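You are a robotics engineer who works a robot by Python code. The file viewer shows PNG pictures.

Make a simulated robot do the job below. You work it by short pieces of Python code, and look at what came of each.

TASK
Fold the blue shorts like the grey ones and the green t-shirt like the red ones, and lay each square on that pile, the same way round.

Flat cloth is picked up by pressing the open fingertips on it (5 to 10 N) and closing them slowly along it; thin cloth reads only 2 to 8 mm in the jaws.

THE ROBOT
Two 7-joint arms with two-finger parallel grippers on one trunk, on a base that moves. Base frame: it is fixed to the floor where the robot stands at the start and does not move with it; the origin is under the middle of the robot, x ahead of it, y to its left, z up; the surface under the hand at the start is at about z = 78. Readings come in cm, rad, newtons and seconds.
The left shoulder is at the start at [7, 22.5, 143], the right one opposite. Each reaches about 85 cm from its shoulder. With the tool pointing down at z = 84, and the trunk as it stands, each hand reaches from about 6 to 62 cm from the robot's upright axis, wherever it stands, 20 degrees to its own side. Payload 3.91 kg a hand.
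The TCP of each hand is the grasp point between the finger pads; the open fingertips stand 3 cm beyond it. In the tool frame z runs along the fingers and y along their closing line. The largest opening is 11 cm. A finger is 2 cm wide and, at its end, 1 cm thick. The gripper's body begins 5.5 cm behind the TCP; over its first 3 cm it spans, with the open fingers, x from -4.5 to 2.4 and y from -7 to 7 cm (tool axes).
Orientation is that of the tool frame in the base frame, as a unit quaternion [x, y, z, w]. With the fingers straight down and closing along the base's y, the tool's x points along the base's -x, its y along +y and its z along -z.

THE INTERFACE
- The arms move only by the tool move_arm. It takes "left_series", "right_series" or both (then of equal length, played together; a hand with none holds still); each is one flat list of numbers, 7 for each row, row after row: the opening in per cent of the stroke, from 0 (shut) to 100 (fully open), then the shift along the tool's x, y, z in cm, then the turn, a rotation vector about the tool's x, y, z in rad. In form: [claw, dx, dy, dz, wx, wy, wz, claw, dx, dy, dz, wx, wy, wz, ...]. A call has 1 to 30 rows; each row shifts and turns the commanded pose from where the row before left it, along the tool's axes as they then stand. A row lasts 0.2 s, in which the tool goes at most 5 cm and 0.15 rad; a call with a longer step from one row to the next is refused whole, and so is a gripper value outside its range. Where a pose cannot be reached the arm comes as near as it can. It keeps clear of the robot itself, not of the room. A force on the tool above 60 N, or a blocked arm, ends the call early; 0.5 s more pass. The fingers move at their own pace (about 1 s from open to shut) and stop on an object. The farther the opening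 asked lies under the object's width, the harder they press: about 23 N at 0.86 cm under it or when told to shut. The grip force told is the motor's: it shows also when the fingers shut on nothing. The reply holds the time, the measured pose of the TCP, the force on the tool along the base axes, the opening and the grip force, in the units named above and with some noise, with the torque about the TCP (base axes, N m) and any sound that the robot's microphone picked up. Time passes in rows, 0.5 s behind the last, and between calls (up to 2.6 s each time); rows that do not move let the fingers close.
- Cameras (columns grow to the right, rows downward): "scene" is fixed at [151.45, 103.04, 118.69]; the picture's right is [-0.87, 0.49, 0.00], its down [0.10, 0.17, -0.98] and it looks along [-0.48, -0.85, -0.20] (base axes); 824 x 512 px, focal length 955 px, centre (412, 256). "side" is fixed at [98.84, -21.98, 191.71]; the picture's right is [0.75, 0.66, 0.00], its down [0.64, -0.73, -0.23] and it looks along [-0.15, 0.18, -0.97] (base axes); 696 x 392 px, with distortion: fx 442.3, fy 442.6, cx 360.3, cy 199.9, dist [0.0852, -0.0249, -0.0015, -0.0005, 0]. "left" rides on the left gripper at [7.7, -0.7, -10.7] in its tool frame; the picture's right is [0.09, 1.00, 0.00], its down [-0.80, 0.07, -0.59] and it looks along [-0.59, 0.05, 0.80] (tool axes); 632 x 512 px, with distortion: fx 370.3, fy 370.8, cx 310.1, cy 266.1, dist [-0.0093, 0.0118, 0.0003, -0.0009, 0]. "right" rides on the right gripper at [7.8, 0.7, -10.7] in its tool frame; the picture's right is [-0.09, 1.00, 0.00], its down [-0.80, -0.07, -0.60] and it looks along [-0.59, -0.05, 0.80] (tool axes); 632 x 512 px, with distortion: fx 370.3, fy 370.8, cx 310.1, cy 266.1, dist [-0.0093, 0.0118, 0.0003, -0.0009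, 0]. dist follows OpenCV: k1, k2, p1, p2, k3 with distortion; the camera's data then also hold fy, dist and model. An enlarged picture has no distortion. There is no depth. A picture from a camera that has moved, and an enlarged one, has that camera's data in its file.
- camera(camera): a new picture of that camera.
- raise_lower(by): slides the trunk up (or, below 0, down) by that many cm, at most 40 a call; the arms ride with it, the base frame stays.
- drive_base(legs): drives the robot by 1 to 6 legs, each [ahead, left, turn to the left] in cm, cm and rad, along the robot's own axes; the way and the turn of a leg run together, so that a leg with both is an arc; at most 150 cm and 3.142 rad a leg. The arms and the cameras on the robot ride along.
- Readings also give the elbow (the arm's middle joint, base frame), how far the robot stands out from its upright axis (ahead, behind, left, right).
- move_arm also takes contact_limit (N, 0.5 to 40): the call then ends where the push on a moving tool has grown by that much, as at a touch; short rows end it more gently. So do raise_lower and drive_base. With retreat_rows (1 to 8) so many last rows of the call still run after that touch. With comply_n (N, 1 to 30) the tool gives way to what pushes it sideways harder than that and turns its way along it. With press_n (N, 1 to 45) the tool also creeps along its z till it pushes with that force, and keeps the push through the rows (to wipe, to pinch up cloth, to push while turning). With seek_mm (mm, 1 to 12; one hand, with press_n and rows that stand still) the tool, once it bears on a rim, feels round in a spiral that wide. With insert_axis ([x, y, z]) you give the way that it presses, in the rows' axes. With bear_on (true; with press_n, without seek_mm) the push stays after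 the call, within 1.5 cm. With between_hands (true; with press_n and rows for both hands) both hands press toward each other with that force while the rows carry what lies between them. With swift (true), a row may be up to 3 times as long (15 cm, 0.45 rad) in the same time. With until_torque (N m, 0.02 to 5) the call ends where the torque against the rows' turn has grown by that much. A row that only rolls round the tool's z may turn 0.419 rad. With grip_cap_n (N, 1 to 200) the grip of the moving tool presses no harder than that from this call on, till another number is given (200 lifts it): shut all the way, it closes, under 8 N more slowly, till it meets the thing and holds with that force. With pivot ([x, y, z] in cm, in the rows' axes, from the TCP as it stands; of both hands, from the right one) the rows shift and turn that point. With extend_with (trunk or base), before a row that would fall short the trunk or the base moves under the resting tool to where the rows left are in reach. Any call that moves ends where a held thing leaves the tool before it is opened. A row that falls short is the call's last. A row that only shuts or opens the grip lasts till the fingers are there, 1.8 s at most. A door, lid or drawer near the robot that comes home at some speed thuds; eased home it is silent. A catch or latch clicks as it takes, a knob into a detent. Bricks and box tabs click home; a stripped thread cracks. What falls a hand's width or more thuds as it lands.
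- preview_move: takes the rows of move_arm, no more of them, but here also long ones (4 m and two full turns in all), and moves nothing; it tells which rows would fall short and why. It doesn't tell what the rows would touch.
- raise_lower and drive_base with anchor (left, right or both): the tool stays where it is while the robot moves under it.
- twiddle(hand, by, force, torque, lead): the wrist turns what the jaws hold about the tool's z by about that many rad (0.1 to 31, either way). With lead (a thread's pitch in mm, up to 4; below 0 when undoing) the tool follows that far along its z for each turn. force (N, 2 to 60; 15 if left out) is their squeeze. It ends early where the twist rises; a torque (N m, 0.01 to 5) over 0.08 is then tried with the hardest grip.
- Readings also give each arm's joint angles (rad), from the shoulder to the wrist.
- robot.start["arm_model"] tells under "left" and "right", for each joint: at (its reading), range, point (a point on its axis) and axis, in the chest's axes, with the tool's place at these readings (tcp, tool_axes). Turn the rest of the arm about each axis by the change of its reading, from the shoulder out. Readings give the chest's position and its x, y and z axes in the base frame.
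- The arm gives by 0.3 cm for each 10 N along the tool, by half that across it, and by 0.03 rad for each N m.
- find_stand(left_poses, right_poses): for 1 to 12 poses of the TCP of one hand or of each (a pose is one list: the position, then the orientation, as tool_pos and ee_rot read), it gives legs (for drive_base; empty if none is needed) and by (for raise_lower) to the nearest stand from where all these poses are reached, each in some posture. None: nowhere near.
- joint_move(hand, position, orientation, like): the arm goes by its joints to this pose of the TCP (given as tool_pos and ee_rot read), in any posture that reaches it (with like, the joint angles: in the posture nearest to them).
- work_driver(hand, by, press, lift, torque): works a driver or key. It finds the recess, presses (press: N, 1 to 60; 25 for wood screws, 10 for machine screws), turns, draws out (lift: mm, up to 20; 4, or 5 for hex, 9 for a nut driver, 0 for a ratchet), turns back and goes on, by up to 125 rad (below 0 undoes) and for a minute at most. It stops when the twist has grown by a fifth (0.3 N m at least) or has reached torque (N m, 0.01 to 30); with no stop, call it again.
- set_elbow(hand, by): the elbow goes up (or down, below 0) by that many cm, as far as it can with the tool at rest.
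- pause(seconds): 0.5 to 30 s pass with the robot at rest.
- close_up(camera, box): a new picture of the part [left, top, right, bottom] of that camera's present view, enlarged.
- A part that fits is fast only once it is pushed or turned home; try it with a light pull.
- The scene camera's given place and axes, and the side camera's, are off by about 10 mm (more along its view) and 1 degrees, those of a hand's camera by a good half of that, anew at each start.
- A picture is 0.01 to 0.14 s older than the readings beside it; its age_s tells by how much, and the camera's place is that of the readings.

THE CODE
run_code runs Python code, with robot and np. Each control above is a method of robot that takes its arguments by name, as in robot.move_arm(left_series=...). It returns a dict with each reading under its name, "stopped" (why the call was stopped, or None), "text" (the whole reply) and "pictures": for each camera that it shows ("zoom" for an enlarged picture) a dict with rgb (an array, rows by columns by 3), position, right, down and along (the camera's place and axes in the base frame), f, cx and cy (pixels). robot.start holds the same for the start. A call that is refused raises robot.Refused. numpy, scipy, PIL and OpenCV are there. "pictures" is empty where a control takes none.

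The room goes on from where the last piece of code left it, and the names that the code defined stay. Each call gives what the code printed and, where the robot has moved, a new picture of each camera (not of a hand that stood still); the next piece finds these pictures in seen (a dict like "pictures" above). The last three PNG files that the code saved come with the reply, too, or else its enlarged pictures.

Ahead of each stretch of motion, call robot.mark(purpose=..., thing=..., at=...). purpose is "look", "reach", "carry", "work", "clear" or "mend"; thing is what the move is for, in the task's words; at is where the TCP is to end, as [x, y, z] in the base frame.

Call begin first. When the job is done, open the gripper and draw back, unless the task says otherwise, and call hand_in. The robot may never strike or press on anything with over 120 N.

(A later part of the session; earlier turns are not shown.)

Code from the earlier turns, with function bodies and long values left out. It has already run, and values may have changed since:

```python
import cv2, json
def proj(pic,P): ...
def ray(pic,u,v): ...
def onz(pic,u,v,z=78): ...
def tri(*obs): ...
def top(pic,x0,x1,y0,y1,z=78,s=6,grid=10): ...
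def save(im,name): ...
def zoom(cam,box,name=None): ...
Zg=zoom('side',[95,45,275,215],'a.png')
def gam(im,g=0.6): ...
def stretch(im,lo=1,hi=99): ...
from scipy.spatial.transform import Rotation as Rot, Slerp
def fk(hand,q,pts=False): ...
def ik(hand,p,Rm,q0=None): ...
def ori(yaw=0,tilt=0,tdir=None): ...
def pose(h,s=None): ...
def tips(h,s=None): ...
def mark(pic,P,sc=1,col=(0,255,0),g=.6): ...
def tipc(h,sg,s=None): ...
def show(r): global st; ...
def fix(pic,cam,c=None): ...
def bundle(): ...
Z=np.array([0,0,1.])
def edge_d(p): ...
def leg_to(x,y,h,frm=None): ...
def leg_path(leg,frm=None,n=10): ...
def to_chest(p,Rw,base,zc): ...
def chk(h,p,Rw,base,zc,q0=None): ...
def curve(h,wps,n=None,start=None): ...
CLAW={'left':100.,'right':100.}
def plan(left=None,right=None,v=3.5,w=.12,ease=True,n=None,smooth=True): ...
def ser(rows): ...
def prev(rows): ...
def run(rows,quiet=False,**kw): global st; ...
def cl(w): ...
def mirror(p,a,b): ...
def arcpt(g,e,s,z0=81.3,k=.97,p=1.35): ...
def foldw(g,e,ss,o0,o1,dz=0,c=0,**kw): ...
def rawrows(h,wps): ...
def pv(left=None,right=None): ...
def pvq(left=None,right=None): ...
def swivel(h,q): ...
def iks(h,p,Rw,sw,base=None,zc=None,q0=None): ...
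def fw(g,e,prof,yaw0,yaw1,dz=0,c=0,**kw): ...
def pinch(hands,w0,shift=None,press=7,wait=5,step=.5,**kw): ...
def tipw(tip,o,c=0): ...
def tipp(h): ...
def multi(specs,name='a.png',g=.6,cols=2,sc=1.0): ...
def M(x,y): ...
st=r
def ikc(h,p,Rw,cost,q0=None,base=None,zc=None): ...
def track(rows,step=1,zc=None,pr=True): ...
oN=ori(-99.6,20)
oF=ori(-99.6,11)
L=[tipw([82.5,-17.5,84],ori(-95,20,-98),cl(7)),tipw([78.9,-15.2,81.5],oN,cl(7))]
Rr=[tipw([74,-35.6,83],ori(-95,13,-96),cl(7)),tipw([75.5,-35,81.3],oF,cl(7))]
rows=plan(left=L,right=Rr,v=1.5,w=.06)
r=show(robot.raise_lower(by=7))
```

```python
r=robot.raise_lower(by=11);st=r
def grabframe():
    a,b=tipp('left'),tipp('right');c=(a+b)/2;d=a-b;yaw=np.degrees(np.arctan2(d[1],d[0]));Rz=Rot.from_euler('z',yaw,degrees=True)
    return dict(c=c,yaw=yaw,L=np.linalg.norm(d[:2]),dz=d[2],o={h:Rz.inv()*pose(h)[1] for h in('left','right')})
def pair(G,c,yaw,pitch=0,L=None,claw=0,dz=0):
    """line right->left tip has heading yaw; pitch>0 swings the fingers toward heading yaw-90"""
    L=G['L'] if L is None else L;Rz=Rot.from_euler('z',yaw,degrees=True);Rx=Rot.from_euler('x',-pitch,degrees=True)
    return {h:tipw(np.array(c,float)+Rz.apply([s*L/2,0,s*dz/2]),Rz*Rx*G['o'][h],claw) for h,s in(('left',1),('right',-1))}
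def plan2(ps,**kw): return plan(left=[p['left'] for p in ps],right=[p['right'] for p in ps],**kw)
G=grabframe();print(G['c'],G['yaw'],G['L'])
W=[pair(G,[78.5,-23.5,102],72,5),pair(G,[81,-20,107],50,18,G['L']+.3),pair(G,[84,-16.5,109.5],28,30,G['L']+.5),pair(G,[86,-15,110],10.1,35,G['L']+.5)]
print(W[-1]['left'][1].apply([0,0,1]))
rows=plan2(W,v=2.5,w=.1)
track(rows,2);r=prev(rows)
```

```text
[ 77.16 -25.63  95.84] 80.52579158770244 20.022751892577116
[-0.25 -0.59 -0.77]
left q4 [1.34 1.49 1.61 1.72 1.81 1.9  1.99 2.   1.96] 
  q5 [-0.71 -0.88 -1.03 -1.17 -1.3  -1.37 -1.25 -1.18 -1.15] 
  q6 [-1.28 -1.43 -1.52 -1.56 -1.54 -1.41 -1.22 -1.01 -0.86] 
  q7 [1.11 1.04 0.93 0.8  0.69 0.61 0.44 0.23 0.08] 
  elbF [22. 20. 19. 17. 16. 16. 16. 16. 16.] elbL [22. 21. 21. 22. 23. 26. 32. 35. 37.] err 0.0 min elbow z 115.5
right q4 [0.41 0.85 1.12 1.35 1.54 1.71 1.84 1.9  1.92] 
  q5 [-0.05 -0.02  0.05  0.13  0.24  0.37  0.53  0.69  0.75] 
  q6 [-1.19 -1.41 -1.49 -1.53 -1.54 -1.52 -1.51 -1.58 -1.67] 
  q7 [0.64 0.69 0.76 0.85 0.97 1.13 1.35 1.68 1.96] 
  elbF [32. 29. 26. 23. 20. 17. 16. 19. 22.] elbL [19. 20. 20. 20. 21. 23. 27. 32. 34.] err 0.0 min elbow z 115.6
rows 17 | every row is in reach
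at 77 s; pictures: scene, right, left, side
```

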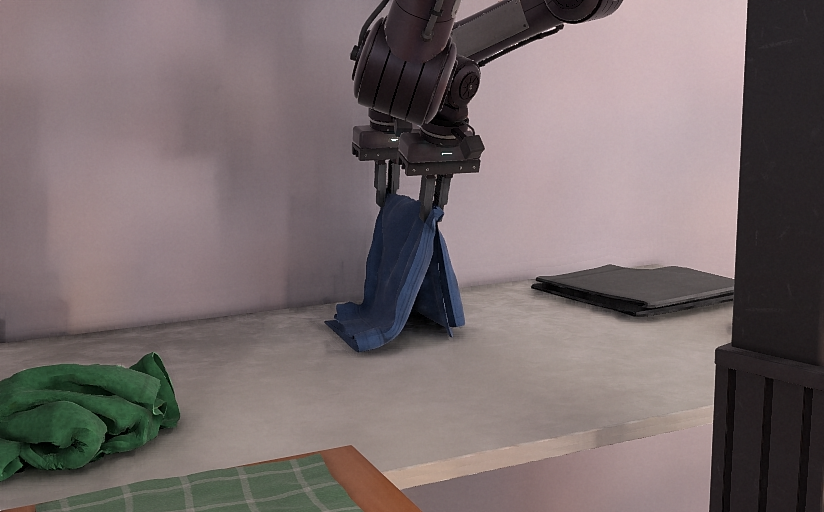

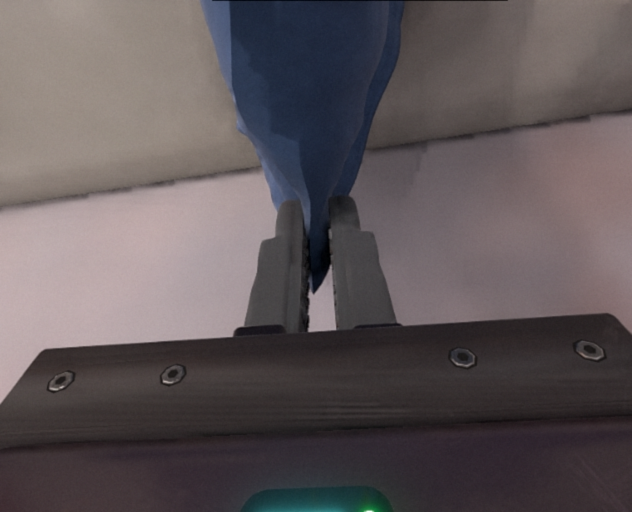

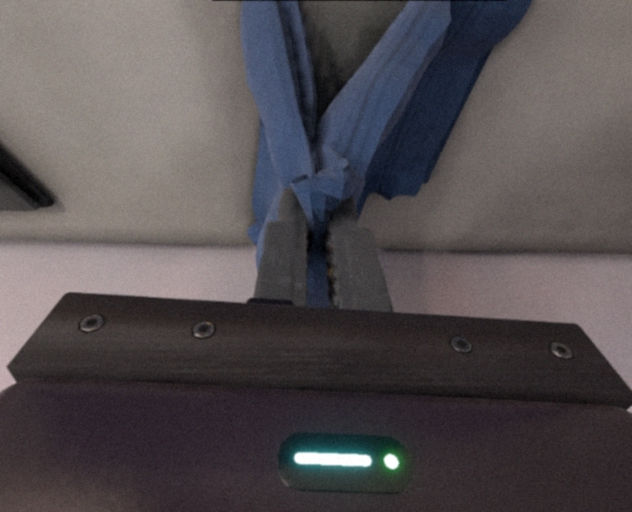

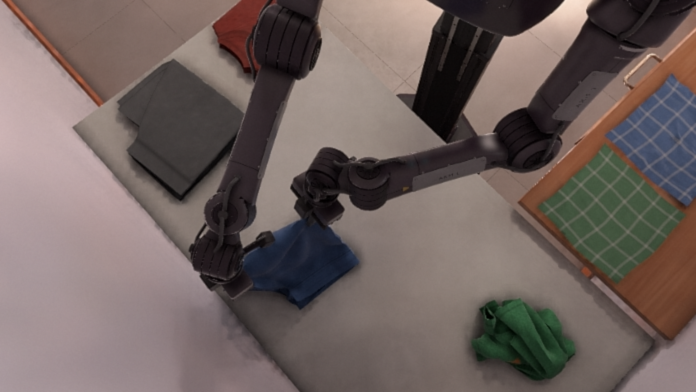

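```python
robot.mark(purpose='carry',thing='blue shorts',at=[31,-7,84])
r=run(rows)
```

```text
t 81.5 stopped None base [77.01, 36.63, -1.394] chest z 143.98
  left [ 96.89 -11.31 112.35] z [-0.24 -0.59 -0.77] y [ 0.15 -0.81  0.57] F [-0.4  0.4 -3.8] w 0.78 g 20.7 elb [114.3, 28.3, 118.0]
  right [ 76.   -14.79 112.6 ] z [-0.09 -0.58 -0.81] y [ 0.14 -0.81  0.57] F [-2.1 -1.4  0. ] w 0.78 g 13.6 elb [46.2, 9.2, 121.1]
  >> left joints allow a turn about the tool's z of: [3.491, -2.094] | right joints allow a turn about the tool's z of: [1.396, -2.443] | stops so far: 2
at 82 s; pictures: scene, right, left, side
```

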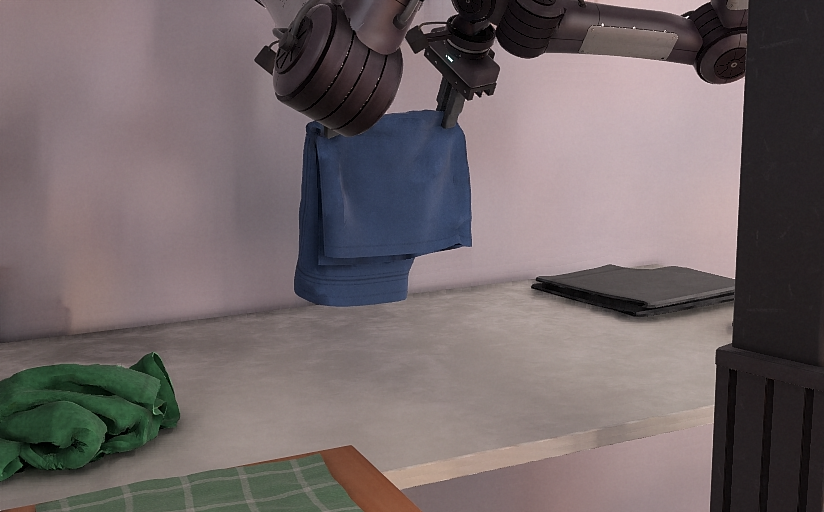

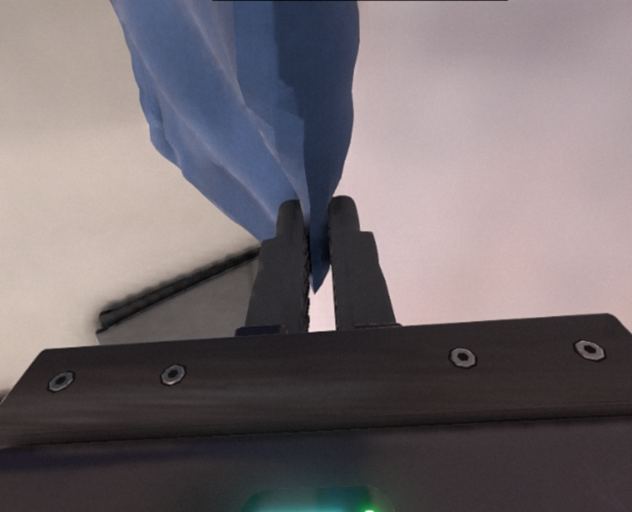

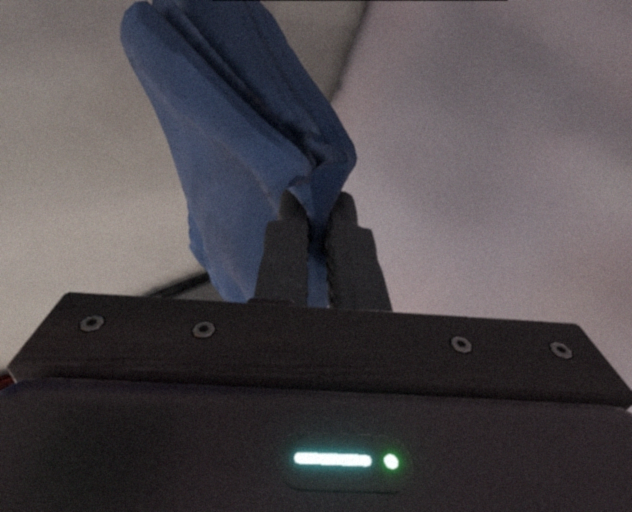

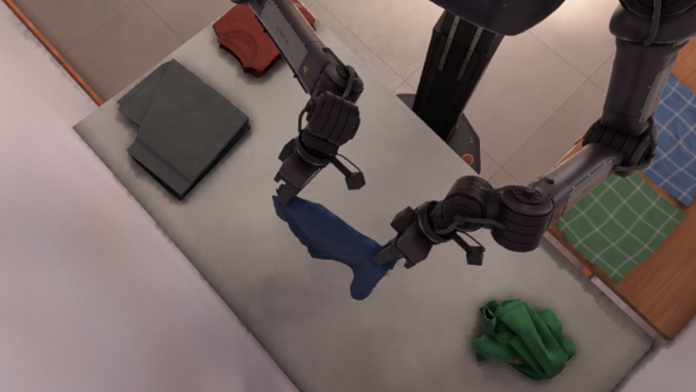

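```python
ps=multi([('scene',[230,95,550,320]),('side',[250,170,420,320])],sc=1.5)
a,b=tipp('left'),tipp('right');print(a,b)
def onplane(pic,u,v,p0,n):
    o,d=ray(pic,u,v);return o+d*((np.array(p0)-o)@n)/(d@n)
```

```text
[ 96.16 -13.08 110.04] [ 75.73 -16.54 110.18]
at 82 s; pictures: none, as the robot has not moved
```

View /workdir/runs/start0/a.png

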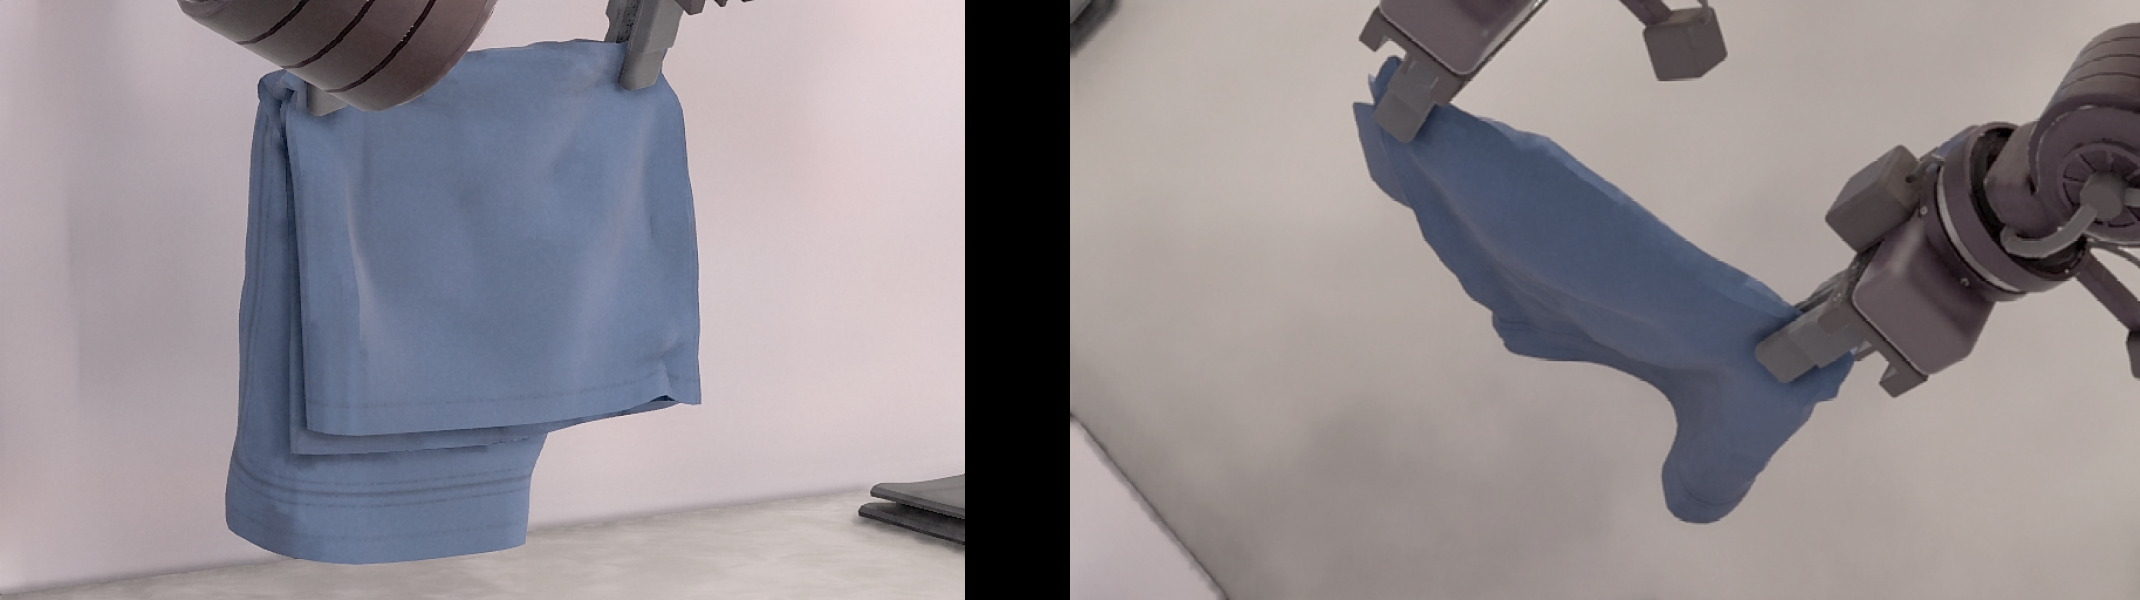

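```python
lg=leg_to(29.8,41.3,np.radians(-87.5));print(lg);print(leg_path(lg,n=4))
r=show(robot.drive_base(legs=[lg]))
```

```text
[-9.84164655209527, -46.444199282669366, -0.13316309549503846]
[[65.16 37.21 -1.43  9.45]
 [53.33 38.18 -1.46  9.3 ]
 [41.54 39.54 -1.49  9.55]
 [29.8  41.3  -1.53 10.2 ]]
t 85.7 stopped None base [29.9, 42.15, -1.526] chest z 143.98
  left [ 43.2   -8.49 112.34] z [-0.32 -0.56 -0.77] y [ 0.04 -0.82  0.58] F [-0.3 -1.7 -2.4] w 0.78 g 20.5 elb [65.7, 28.6, 118.0]
  right [ 22.01  -9.26 112.61] z [-0.16 -0.57 -0.81] y [ 0.04 -0.82  0.57] F [-0.4 -0.1 -1.1] w 0.78 g 13.3 elb [-4.3, 18.4, 121.1]
  >> stops so far: 2
at 86 s; pictures: scene, right, left, side
```

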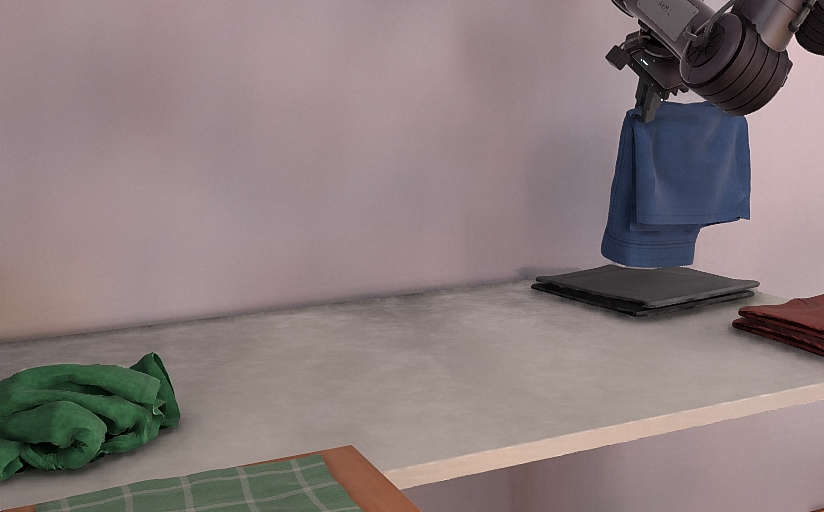

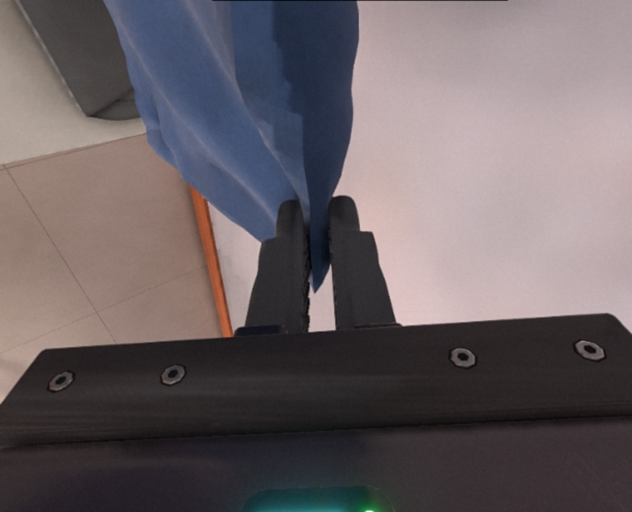

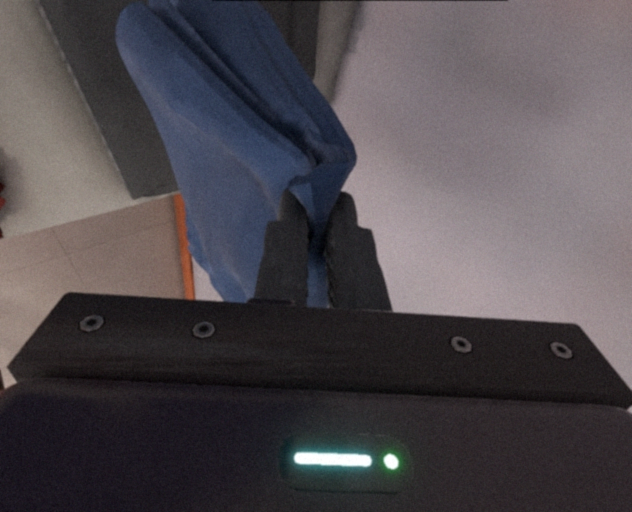

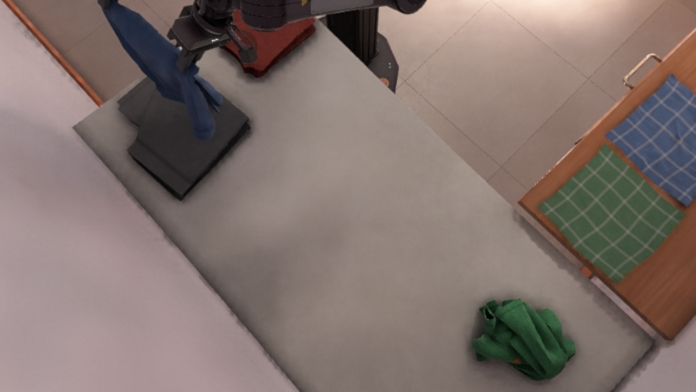

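```python
ps=multi([('scene',[560,85,800,295]),('side',[85,0,255,150])],sc=1.5)
print(tipp('left'),tipp('right'))
print(onz(fix(Zg,'side'),198,151,80.0),onz(fix(Zg,'side'),197,136,78.8))
```

```text
[ 42.25 -10.16 110.04] [ 21.52 -10.96 110.19]
[ 17.36 -25.96  80.  ] [ 14.96 -24.81  78.8 ]
at 87 s; pictures: none, as the robot has not moved
```

View /workdir/runs/start0/a.png

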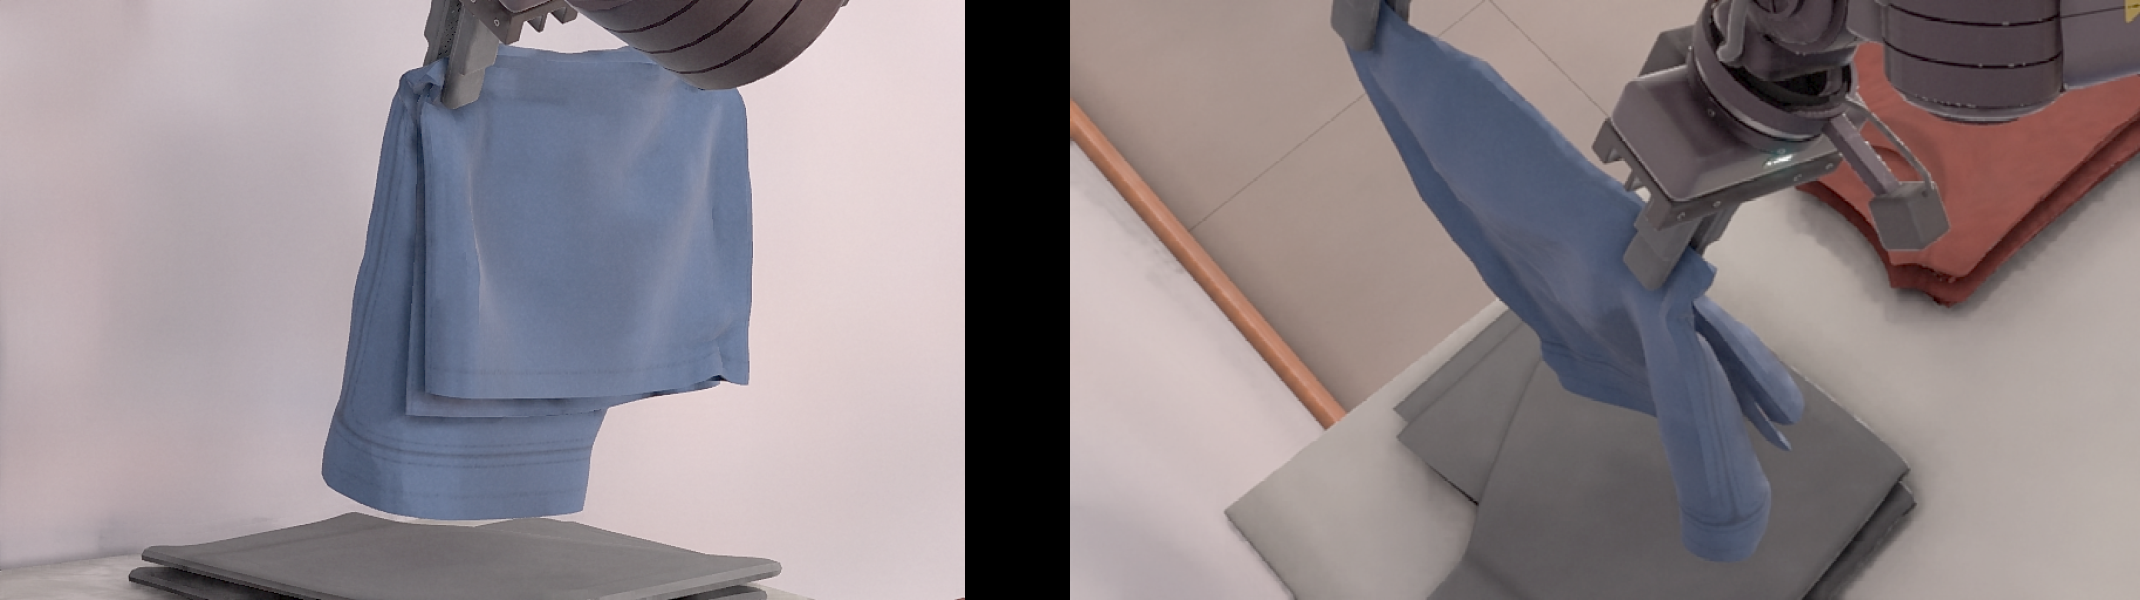

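```python
print('waist centre',tri(M(326,480),M(1720,558)),'waist outer',tri(M(584,508),M(1562,386)),'hem in',tri(M(427,393),M(1800,412)),tri(M(408,413),M(1790,448)))
G2=grabframe();print(G2['c'],G2['yaw'],G2['L'])
Ls=G2['L']
def lay(y,h,pitch,x0=31.6): return pair(G2,[x0+(-7.8-y)*.044,y,81+h],2.5,pitch,Ls)
W=[lay(-22,29,2),lay(-31,27,5),lay(-30,23.5,5),lay(-27,18.5,5),lay(-22.5,15.5,5),lay(-14.5,7.5,7),lay(-8,2.4,8)]
rows=plan2(W,v=2.5,w=.1)
track(rows,3);r=prev(rows)
```

```text
waist centre (array([ 43.3 , -18.  ,  86.83]), [np.float64(0.2867291278892179), np.float64(0.2867291278892282)]) waist outer (array([ 24.41, -16.13,  83.06]), [np.float64(0.2712934083550193), np.float64(0.27129340835500504)]) hem in (array([43.9 , -8.88, 93.45]), [np.float64(0.48277241801349213), np.float64(0.4827724180134993)]) (array([ 44.03, -10.54,  91.97]), [np.float64(0.21738423922310438), np.float64(0.21738423922311)])
[ 31.88 -10.56 110.11] 2.217225918585484 20.746371591963406
left q4 [1.9  1.65 1.33 1.08 1.11 1.28 1.33 1.34 1.34] 
  q5 [-1.16 -1.04 -0.88 -0.72 -0.58 -0.48 -0.32 -0.16 -0.05] 
  q6 [-0.9  -0.86 -0.77 -0.65 -0.56 -0.55 -0.47 -0.38 -0.3 ] 
  q7 [ 0.   -0.15 -0.35 -0.51 -0.57 -0.57 -0.63 -0.7  -0.75] 
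  elbF [16. 21. 25. 27. 24. 20. 16. 12. 10.] elbL [35. 33. 31. 30. 31. 32. 33. 34. 34.] err 0.0 min elbow z 116.4
right q4 [1.88 1.64 1.33 1.07 1.07 1.21 1.24 1.22 1.2 ] 
  q5 [0.72 0.62 0.49 0.4  0.43 0.52 0.59 0.65 0.71] 
  q6 [-1.64 -1.5  -1.32 -1.13 -1.02 -0.99 -0.89 -0.77 -0.67] 
  q7 [1.91 1.79 1.76 1.8  1.84 1.84 1.88 1.93 1.97] 
  elbF [21. 22. 25. 27. 24. 20. 16. 13. 11.] elbL [34. 29. 24. 21. 22. 24. 25. 25. 25.] err 0.0 min elbow z 114.4
rows 25 | every row is in reach
at 87 s; pictures: scene, side
```

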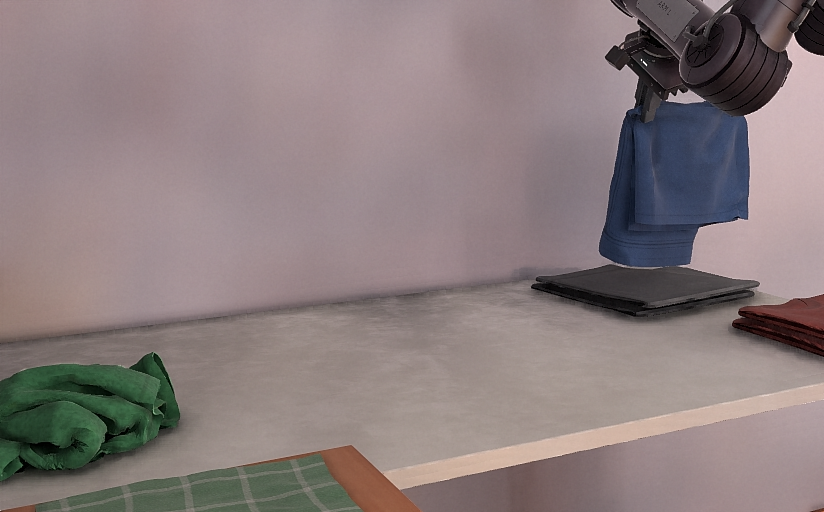

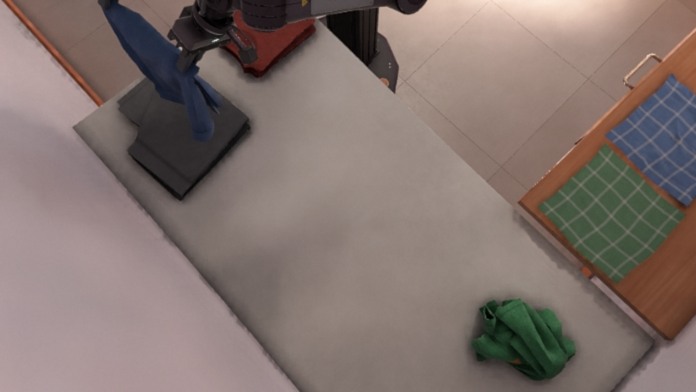

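```python
def lay(y,h,pitch,x0=31.3): return pair(G2,[x0+(-7.8-y)*.044,y,81+h],2.5,pitch,Ls)
W=[lay(-22,30,0),lay(-30,28.5,0),lay(-30,24,0),lay(-29,19.8,0),lay(-24.3,16,2),lay(-18.5,10.8,5)]
rows=plan2(W,v=2.2,w=.1)
r=prev(rows)
if 'every row' in r['text']: r=run(rows)
ps=multi([('scene',[500,170,800,340]),('side',[85,30,275,210])],sc=1.1)
```

```text
rows 22 | every row is in reach
t 92.7 stopped None base [29.9, 42.15, -1.526] chest z 143.94
  left [ 43.11 -16.14  93.96] z [-0.31 -0.62 -0.72] y [ 0.04 -0.77  0.64] F [-1.2 -0.5 -1.8] w 0.78 g 20.0 elb [64.0, 26.9, 117.7]
  right [ 21.86 -17.04  94.08] z [-0.16 -0.63 -0.76] y [ 0.04 -0.77  0.64] F [-2.1  1.5 -0.5] w 0.78 g 13.5 elb [6.9, 24.7, 115.3]
  >> left joints allow a turn about the tool's z of: [3.84, -1.92] | right joints allow a turn about the tool's z of: [0.698, -6.283] | stops so far: 2
at 93 s; pictures: scene, right, left, side, a.png
```

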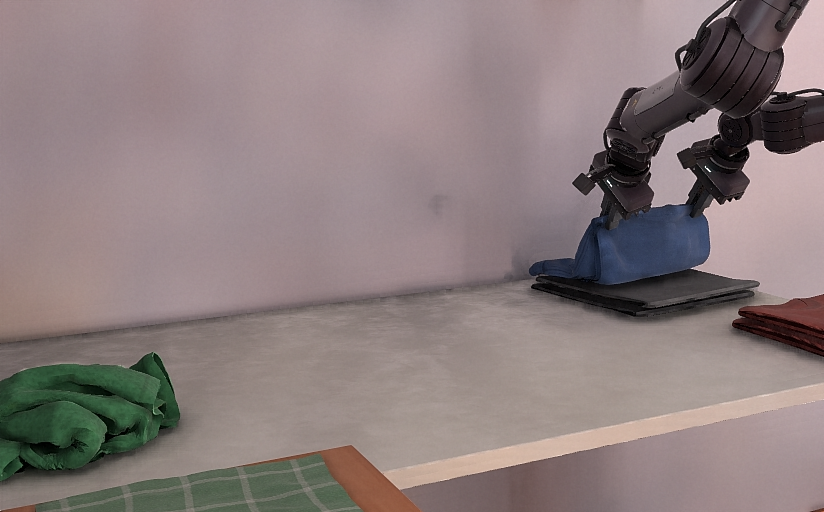

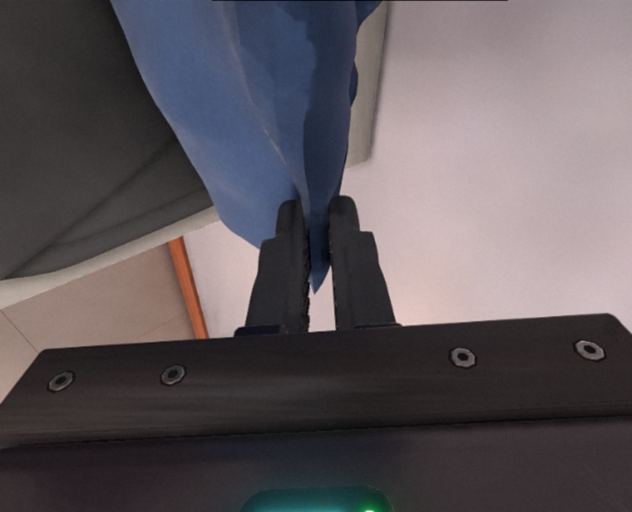

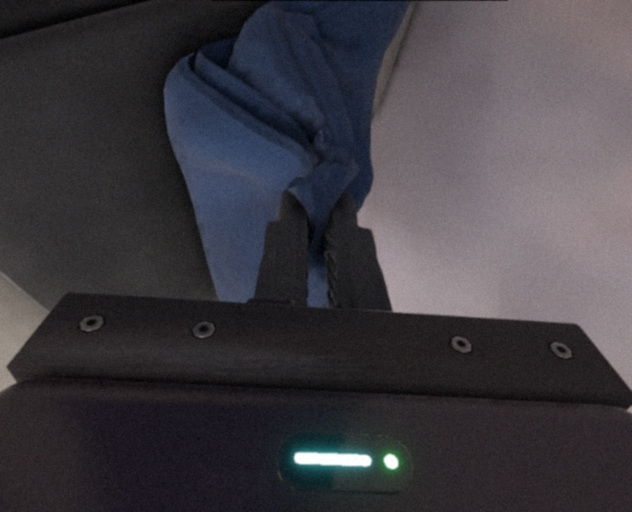

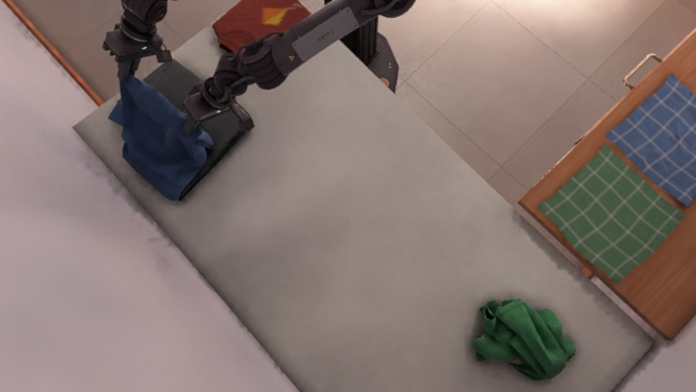

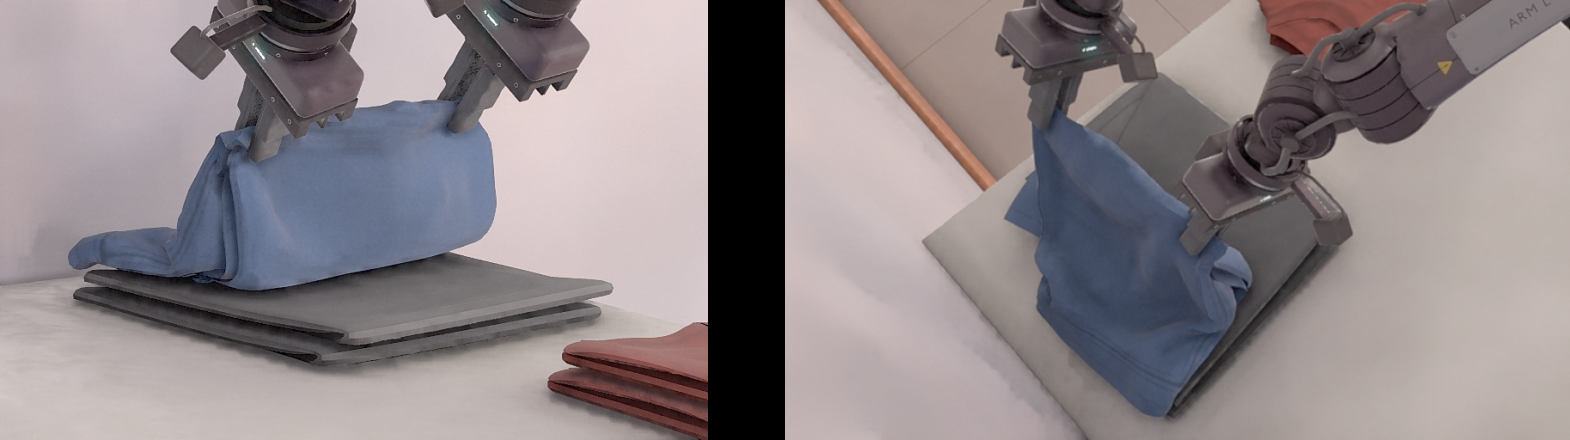

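```python
W=[lay(-13,6.2,7),lay(-7.8,2.6,8)]
rows=plan2(W,v=1.8,w=.1)
r=prev(rows)
if 'every row' in r['text']: r=run(rows)
ps=multi([('scene',[500,190,800,360]),('side',[85,30,275,210])],sc=1.2)
```

```text
rows 9 | every row is in reach
t 95.2 stopped None base [29.9, 42.15, -1.526] chest z 143.93
  left [42.59 -5.46 85.66] z [-0.31 -0.66 -0.69] y [ 0.04 -0.73  0.68] F [-1.3 -2.8 -2. ] w 0.78 g 20.9 elb [64.8, 34.1, 116.6]
  right [21.47 -6.31 85.71] z [-0.16 -0.68 -0.72] y [ 0.04 -0.73  0.68] F [-1.8 -2.1  0. ] w 0.78 g 13.4 elb [5.2, 31.4, 114.1]
  >> left joints allow a turn about the tool's z of: [3.491, -2.269] | right joints allow a turn about the tool's z of: [1.222, -6.283] | stops so far: 2
at 96 s; pictures: scene, right, left, side, a.png
```

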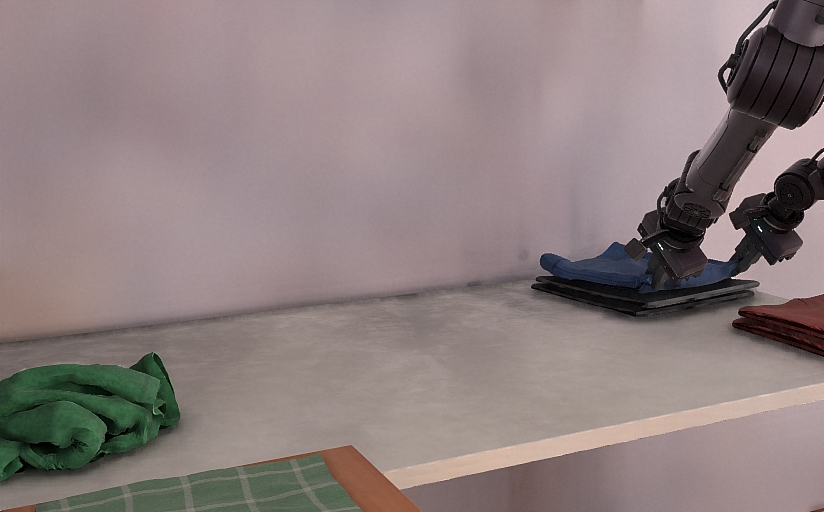

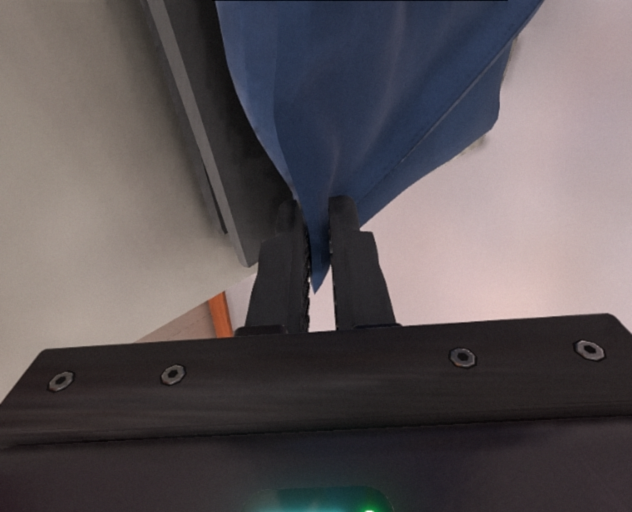

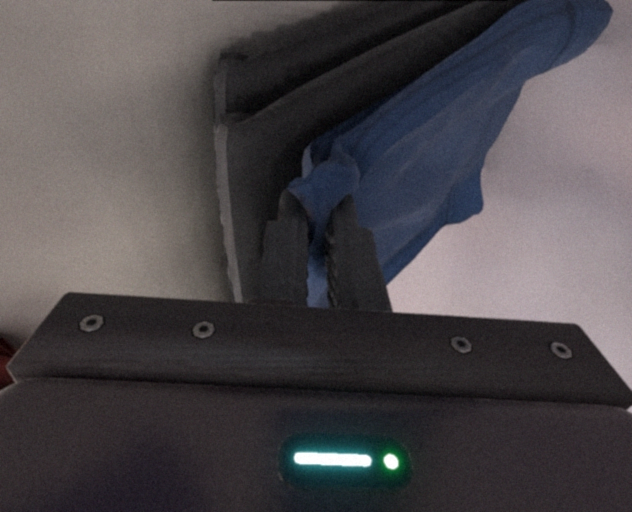

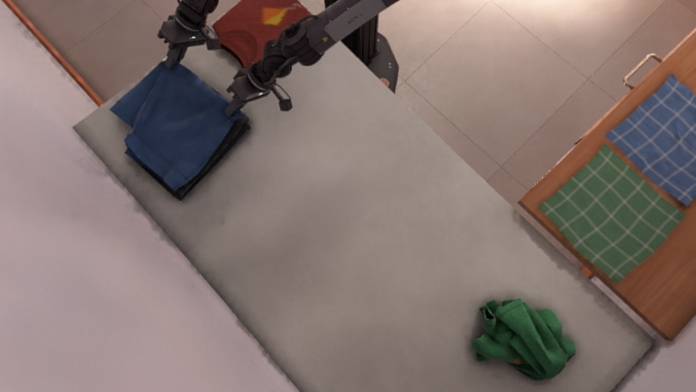

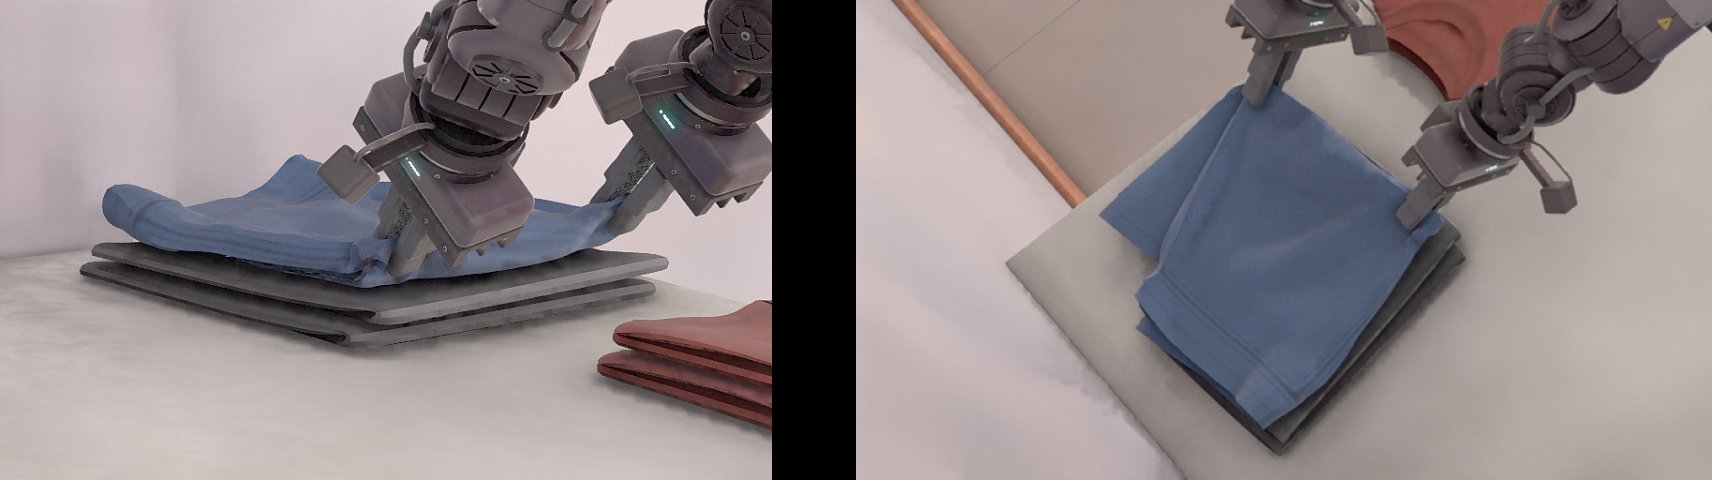

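```python
print(tipp('left'),tipp('right'),st['t'])
GREY=np.array([[46.62,-31.66],[45.01,-4.99],[17.7,-6.18],[17.36,-25.96],[25.5,-25.6],[27.3,-28],[27.85,-32.16]])
def overlay(im,x0,y1,s,poly,col=(255,255,0)):
    pts=np.array([[(x-x0)*s,(y1-y)*s] for x,y in poly]).astype(np.int32);im=im.copy();cv2.polylines(im,[pts],True,col,1);return im
p=fix(zoom('side',[85,30,275,210]),'side')
save(overlay(gam(top(p,8,55,-40,4,z=82,s=16,grid=5)),8,4,16,GREY),'a.png')
```

```text
[41.67 -7.44 83.6 ] [21.   -8.34 83.55] 95.2
at 96 s; pictures: a.png
```

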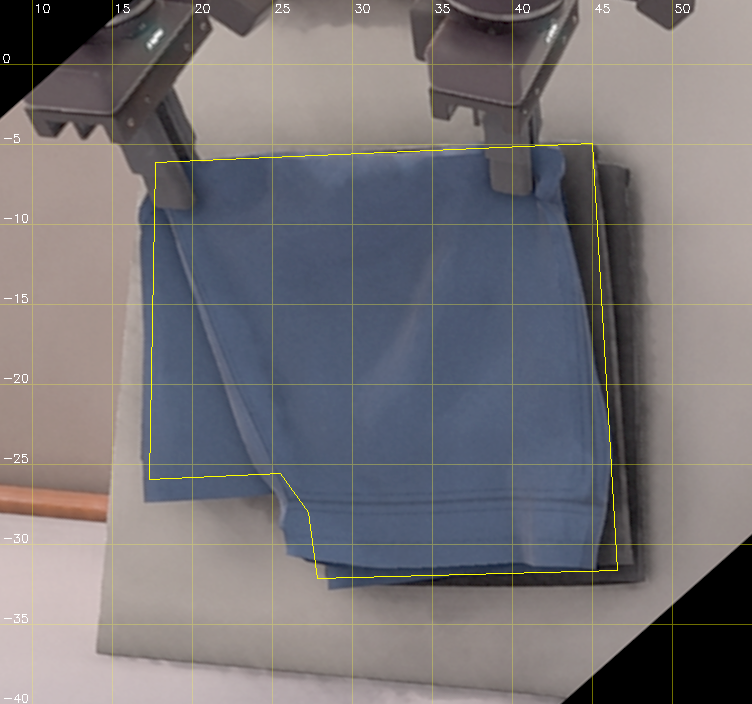

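```python
robot.mark(purpose='clear',thing='blue shorts',at=[21,2,98])
rows={}
W={}
for h in('left','right'):
    p,R=pose(h);t=tipp(h);up=R.apply([0,1,0]);up=up*np.sign(up[2]);back=np.array([-.04,1,0.])
    W[h]=[tipw(t+up*.5+back*2.2,R,cl(2.8)),tipw(t+up*.5+back*5.5+Z*1.5,R,cl(2.8)),tipw(t+back*7+Z*10,R,cl(4))]
c0=dict(CLAW);CLAW['left']=CLAW['right']=cl(2.8)
rows=plan(left=W['left'],right=W['right'],v=1.8)
for h in rows:
    p,R=pose(h);s=np.sign(R.apply([0,1,0])[2])
    rows[h][0,2]-=.4*s
    rows[h]=np.vstack([[[cl(2.8),0,.4*s,0,0,0,0],[cl(2.8),0,0,0,0,0,0]],rows[h]])
r=prev(rows)
if 'every row' in r['text']: r=run(rows)
ps=multi([('scene',[500,190,800,360]),('side',[85,30,275,210])],sc=1.1)
```

```text
rows 12 | every row is in reach
t 100.0 stopped None base [29.89, 42.15, -1.526] chest z 143.98
  left [42.32  1.67 95.59] z [-0.31 -0.66 -0.68] y [ 0.04 -0.72  0.69] F [-0.9  0.2 -3.3] w 3.88 g 0.1 elb [70.6, 40.1, 120.3]
  right [21.17  0.71 95.62] z [-0.15 -0.68 -0.72] y [ 0.04 -0.73  0.68] F [-1.9  2.1  1.7] w 3.88 g 0.1 elb [0.9, 36.3, 114.8]
  >> left joints allow a turn about the tool's z of: [3.142, -2.793] | right joints allow a turn about the tool's z of: [1.745, -6.283] | stops so far: 2
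at 100 s; pictures: scene, right, left, side, a.png
```

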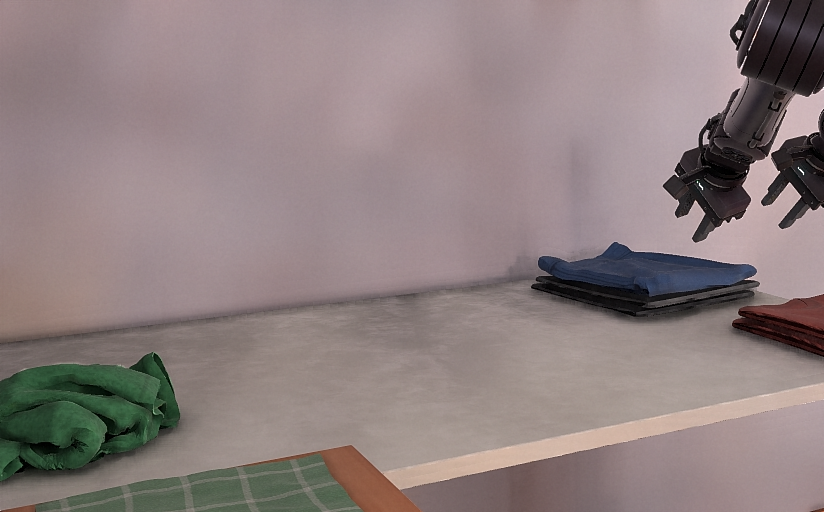

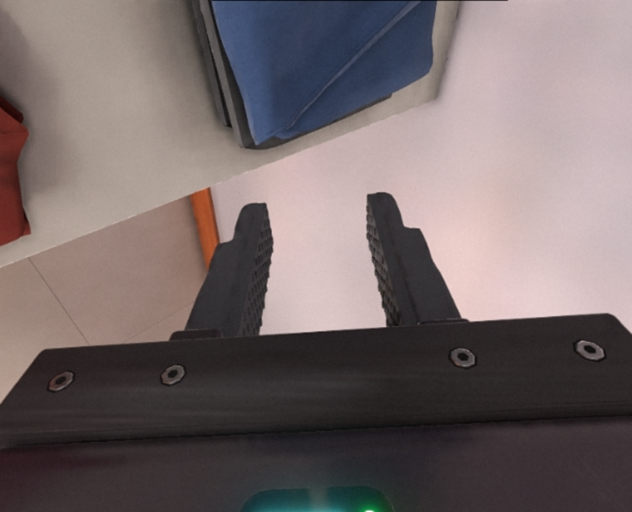

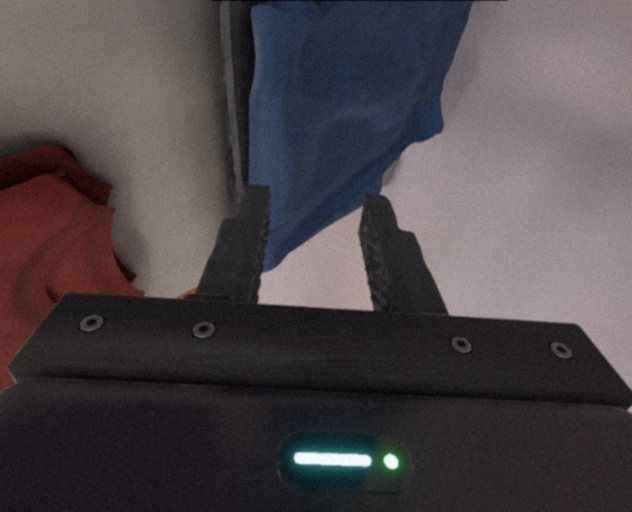

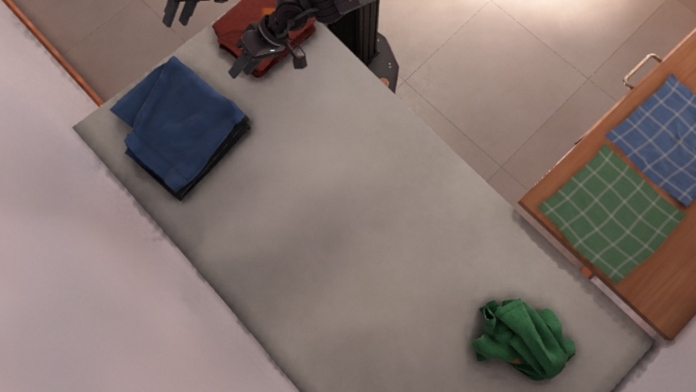

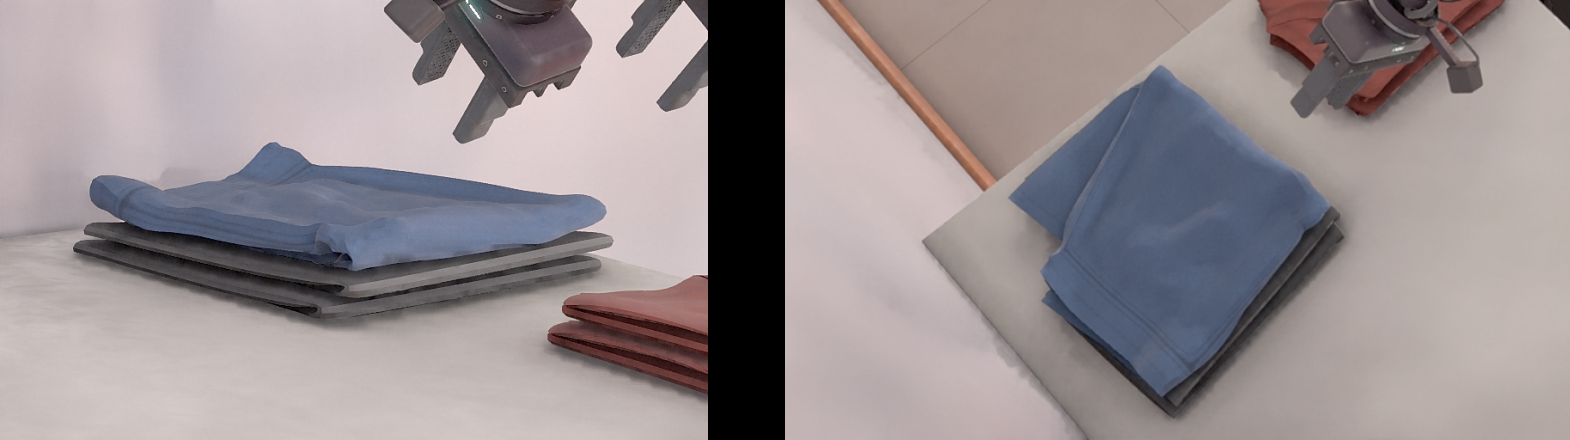

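```python
ps=multi([('scene',[525,228,675,321]),('side',[105,105,215,205])],sc=1.25,g=.5)
```

```text
at 100 s; pictures: a.png
```

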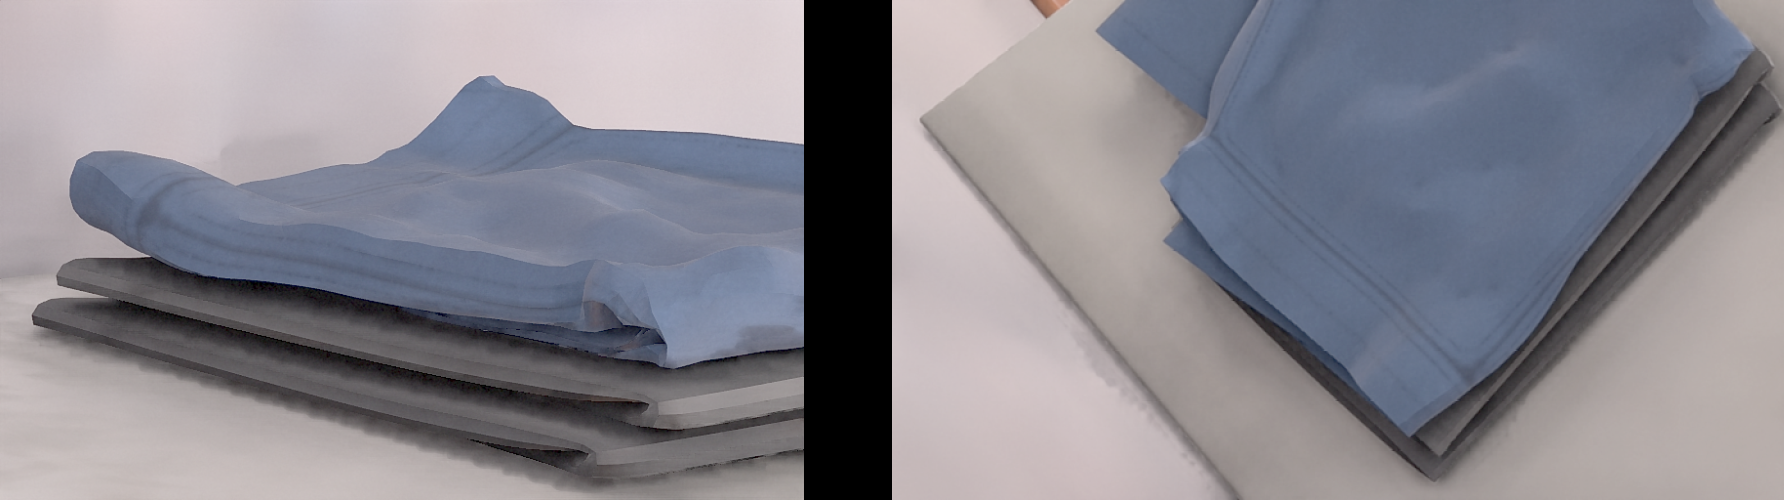

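```python
print('peak',tri(M(487,77),M(1168,182))[0],'centre corner',tri(M(85,160),M(1410,430))[0])
p=zoom('side',[465,290,585,385]);Zt=fix(p,'side')
save(cv2.resize(stretch(gam(p['rgb'],.5),.1,99.9)[:,100:600],None,fx=2.4,fy=2.4,interpolation=cv2.INTER_CUBIC),'a.png')
p=zoom('scene',[0,345,190,485]);Zt2=fix(p,'scene');save(cv2.resize(gam(p['rgb'],.5),None,fx=1.4,fy=1.4,interpolation=cv2.INTER_CUBIC),'b.png')
```

```text
peak [ 28.7  -30.34  85.27] centre corner [ 46.3  -31.03  84.01]
at 100 s; pictures: a.png, b.png
```

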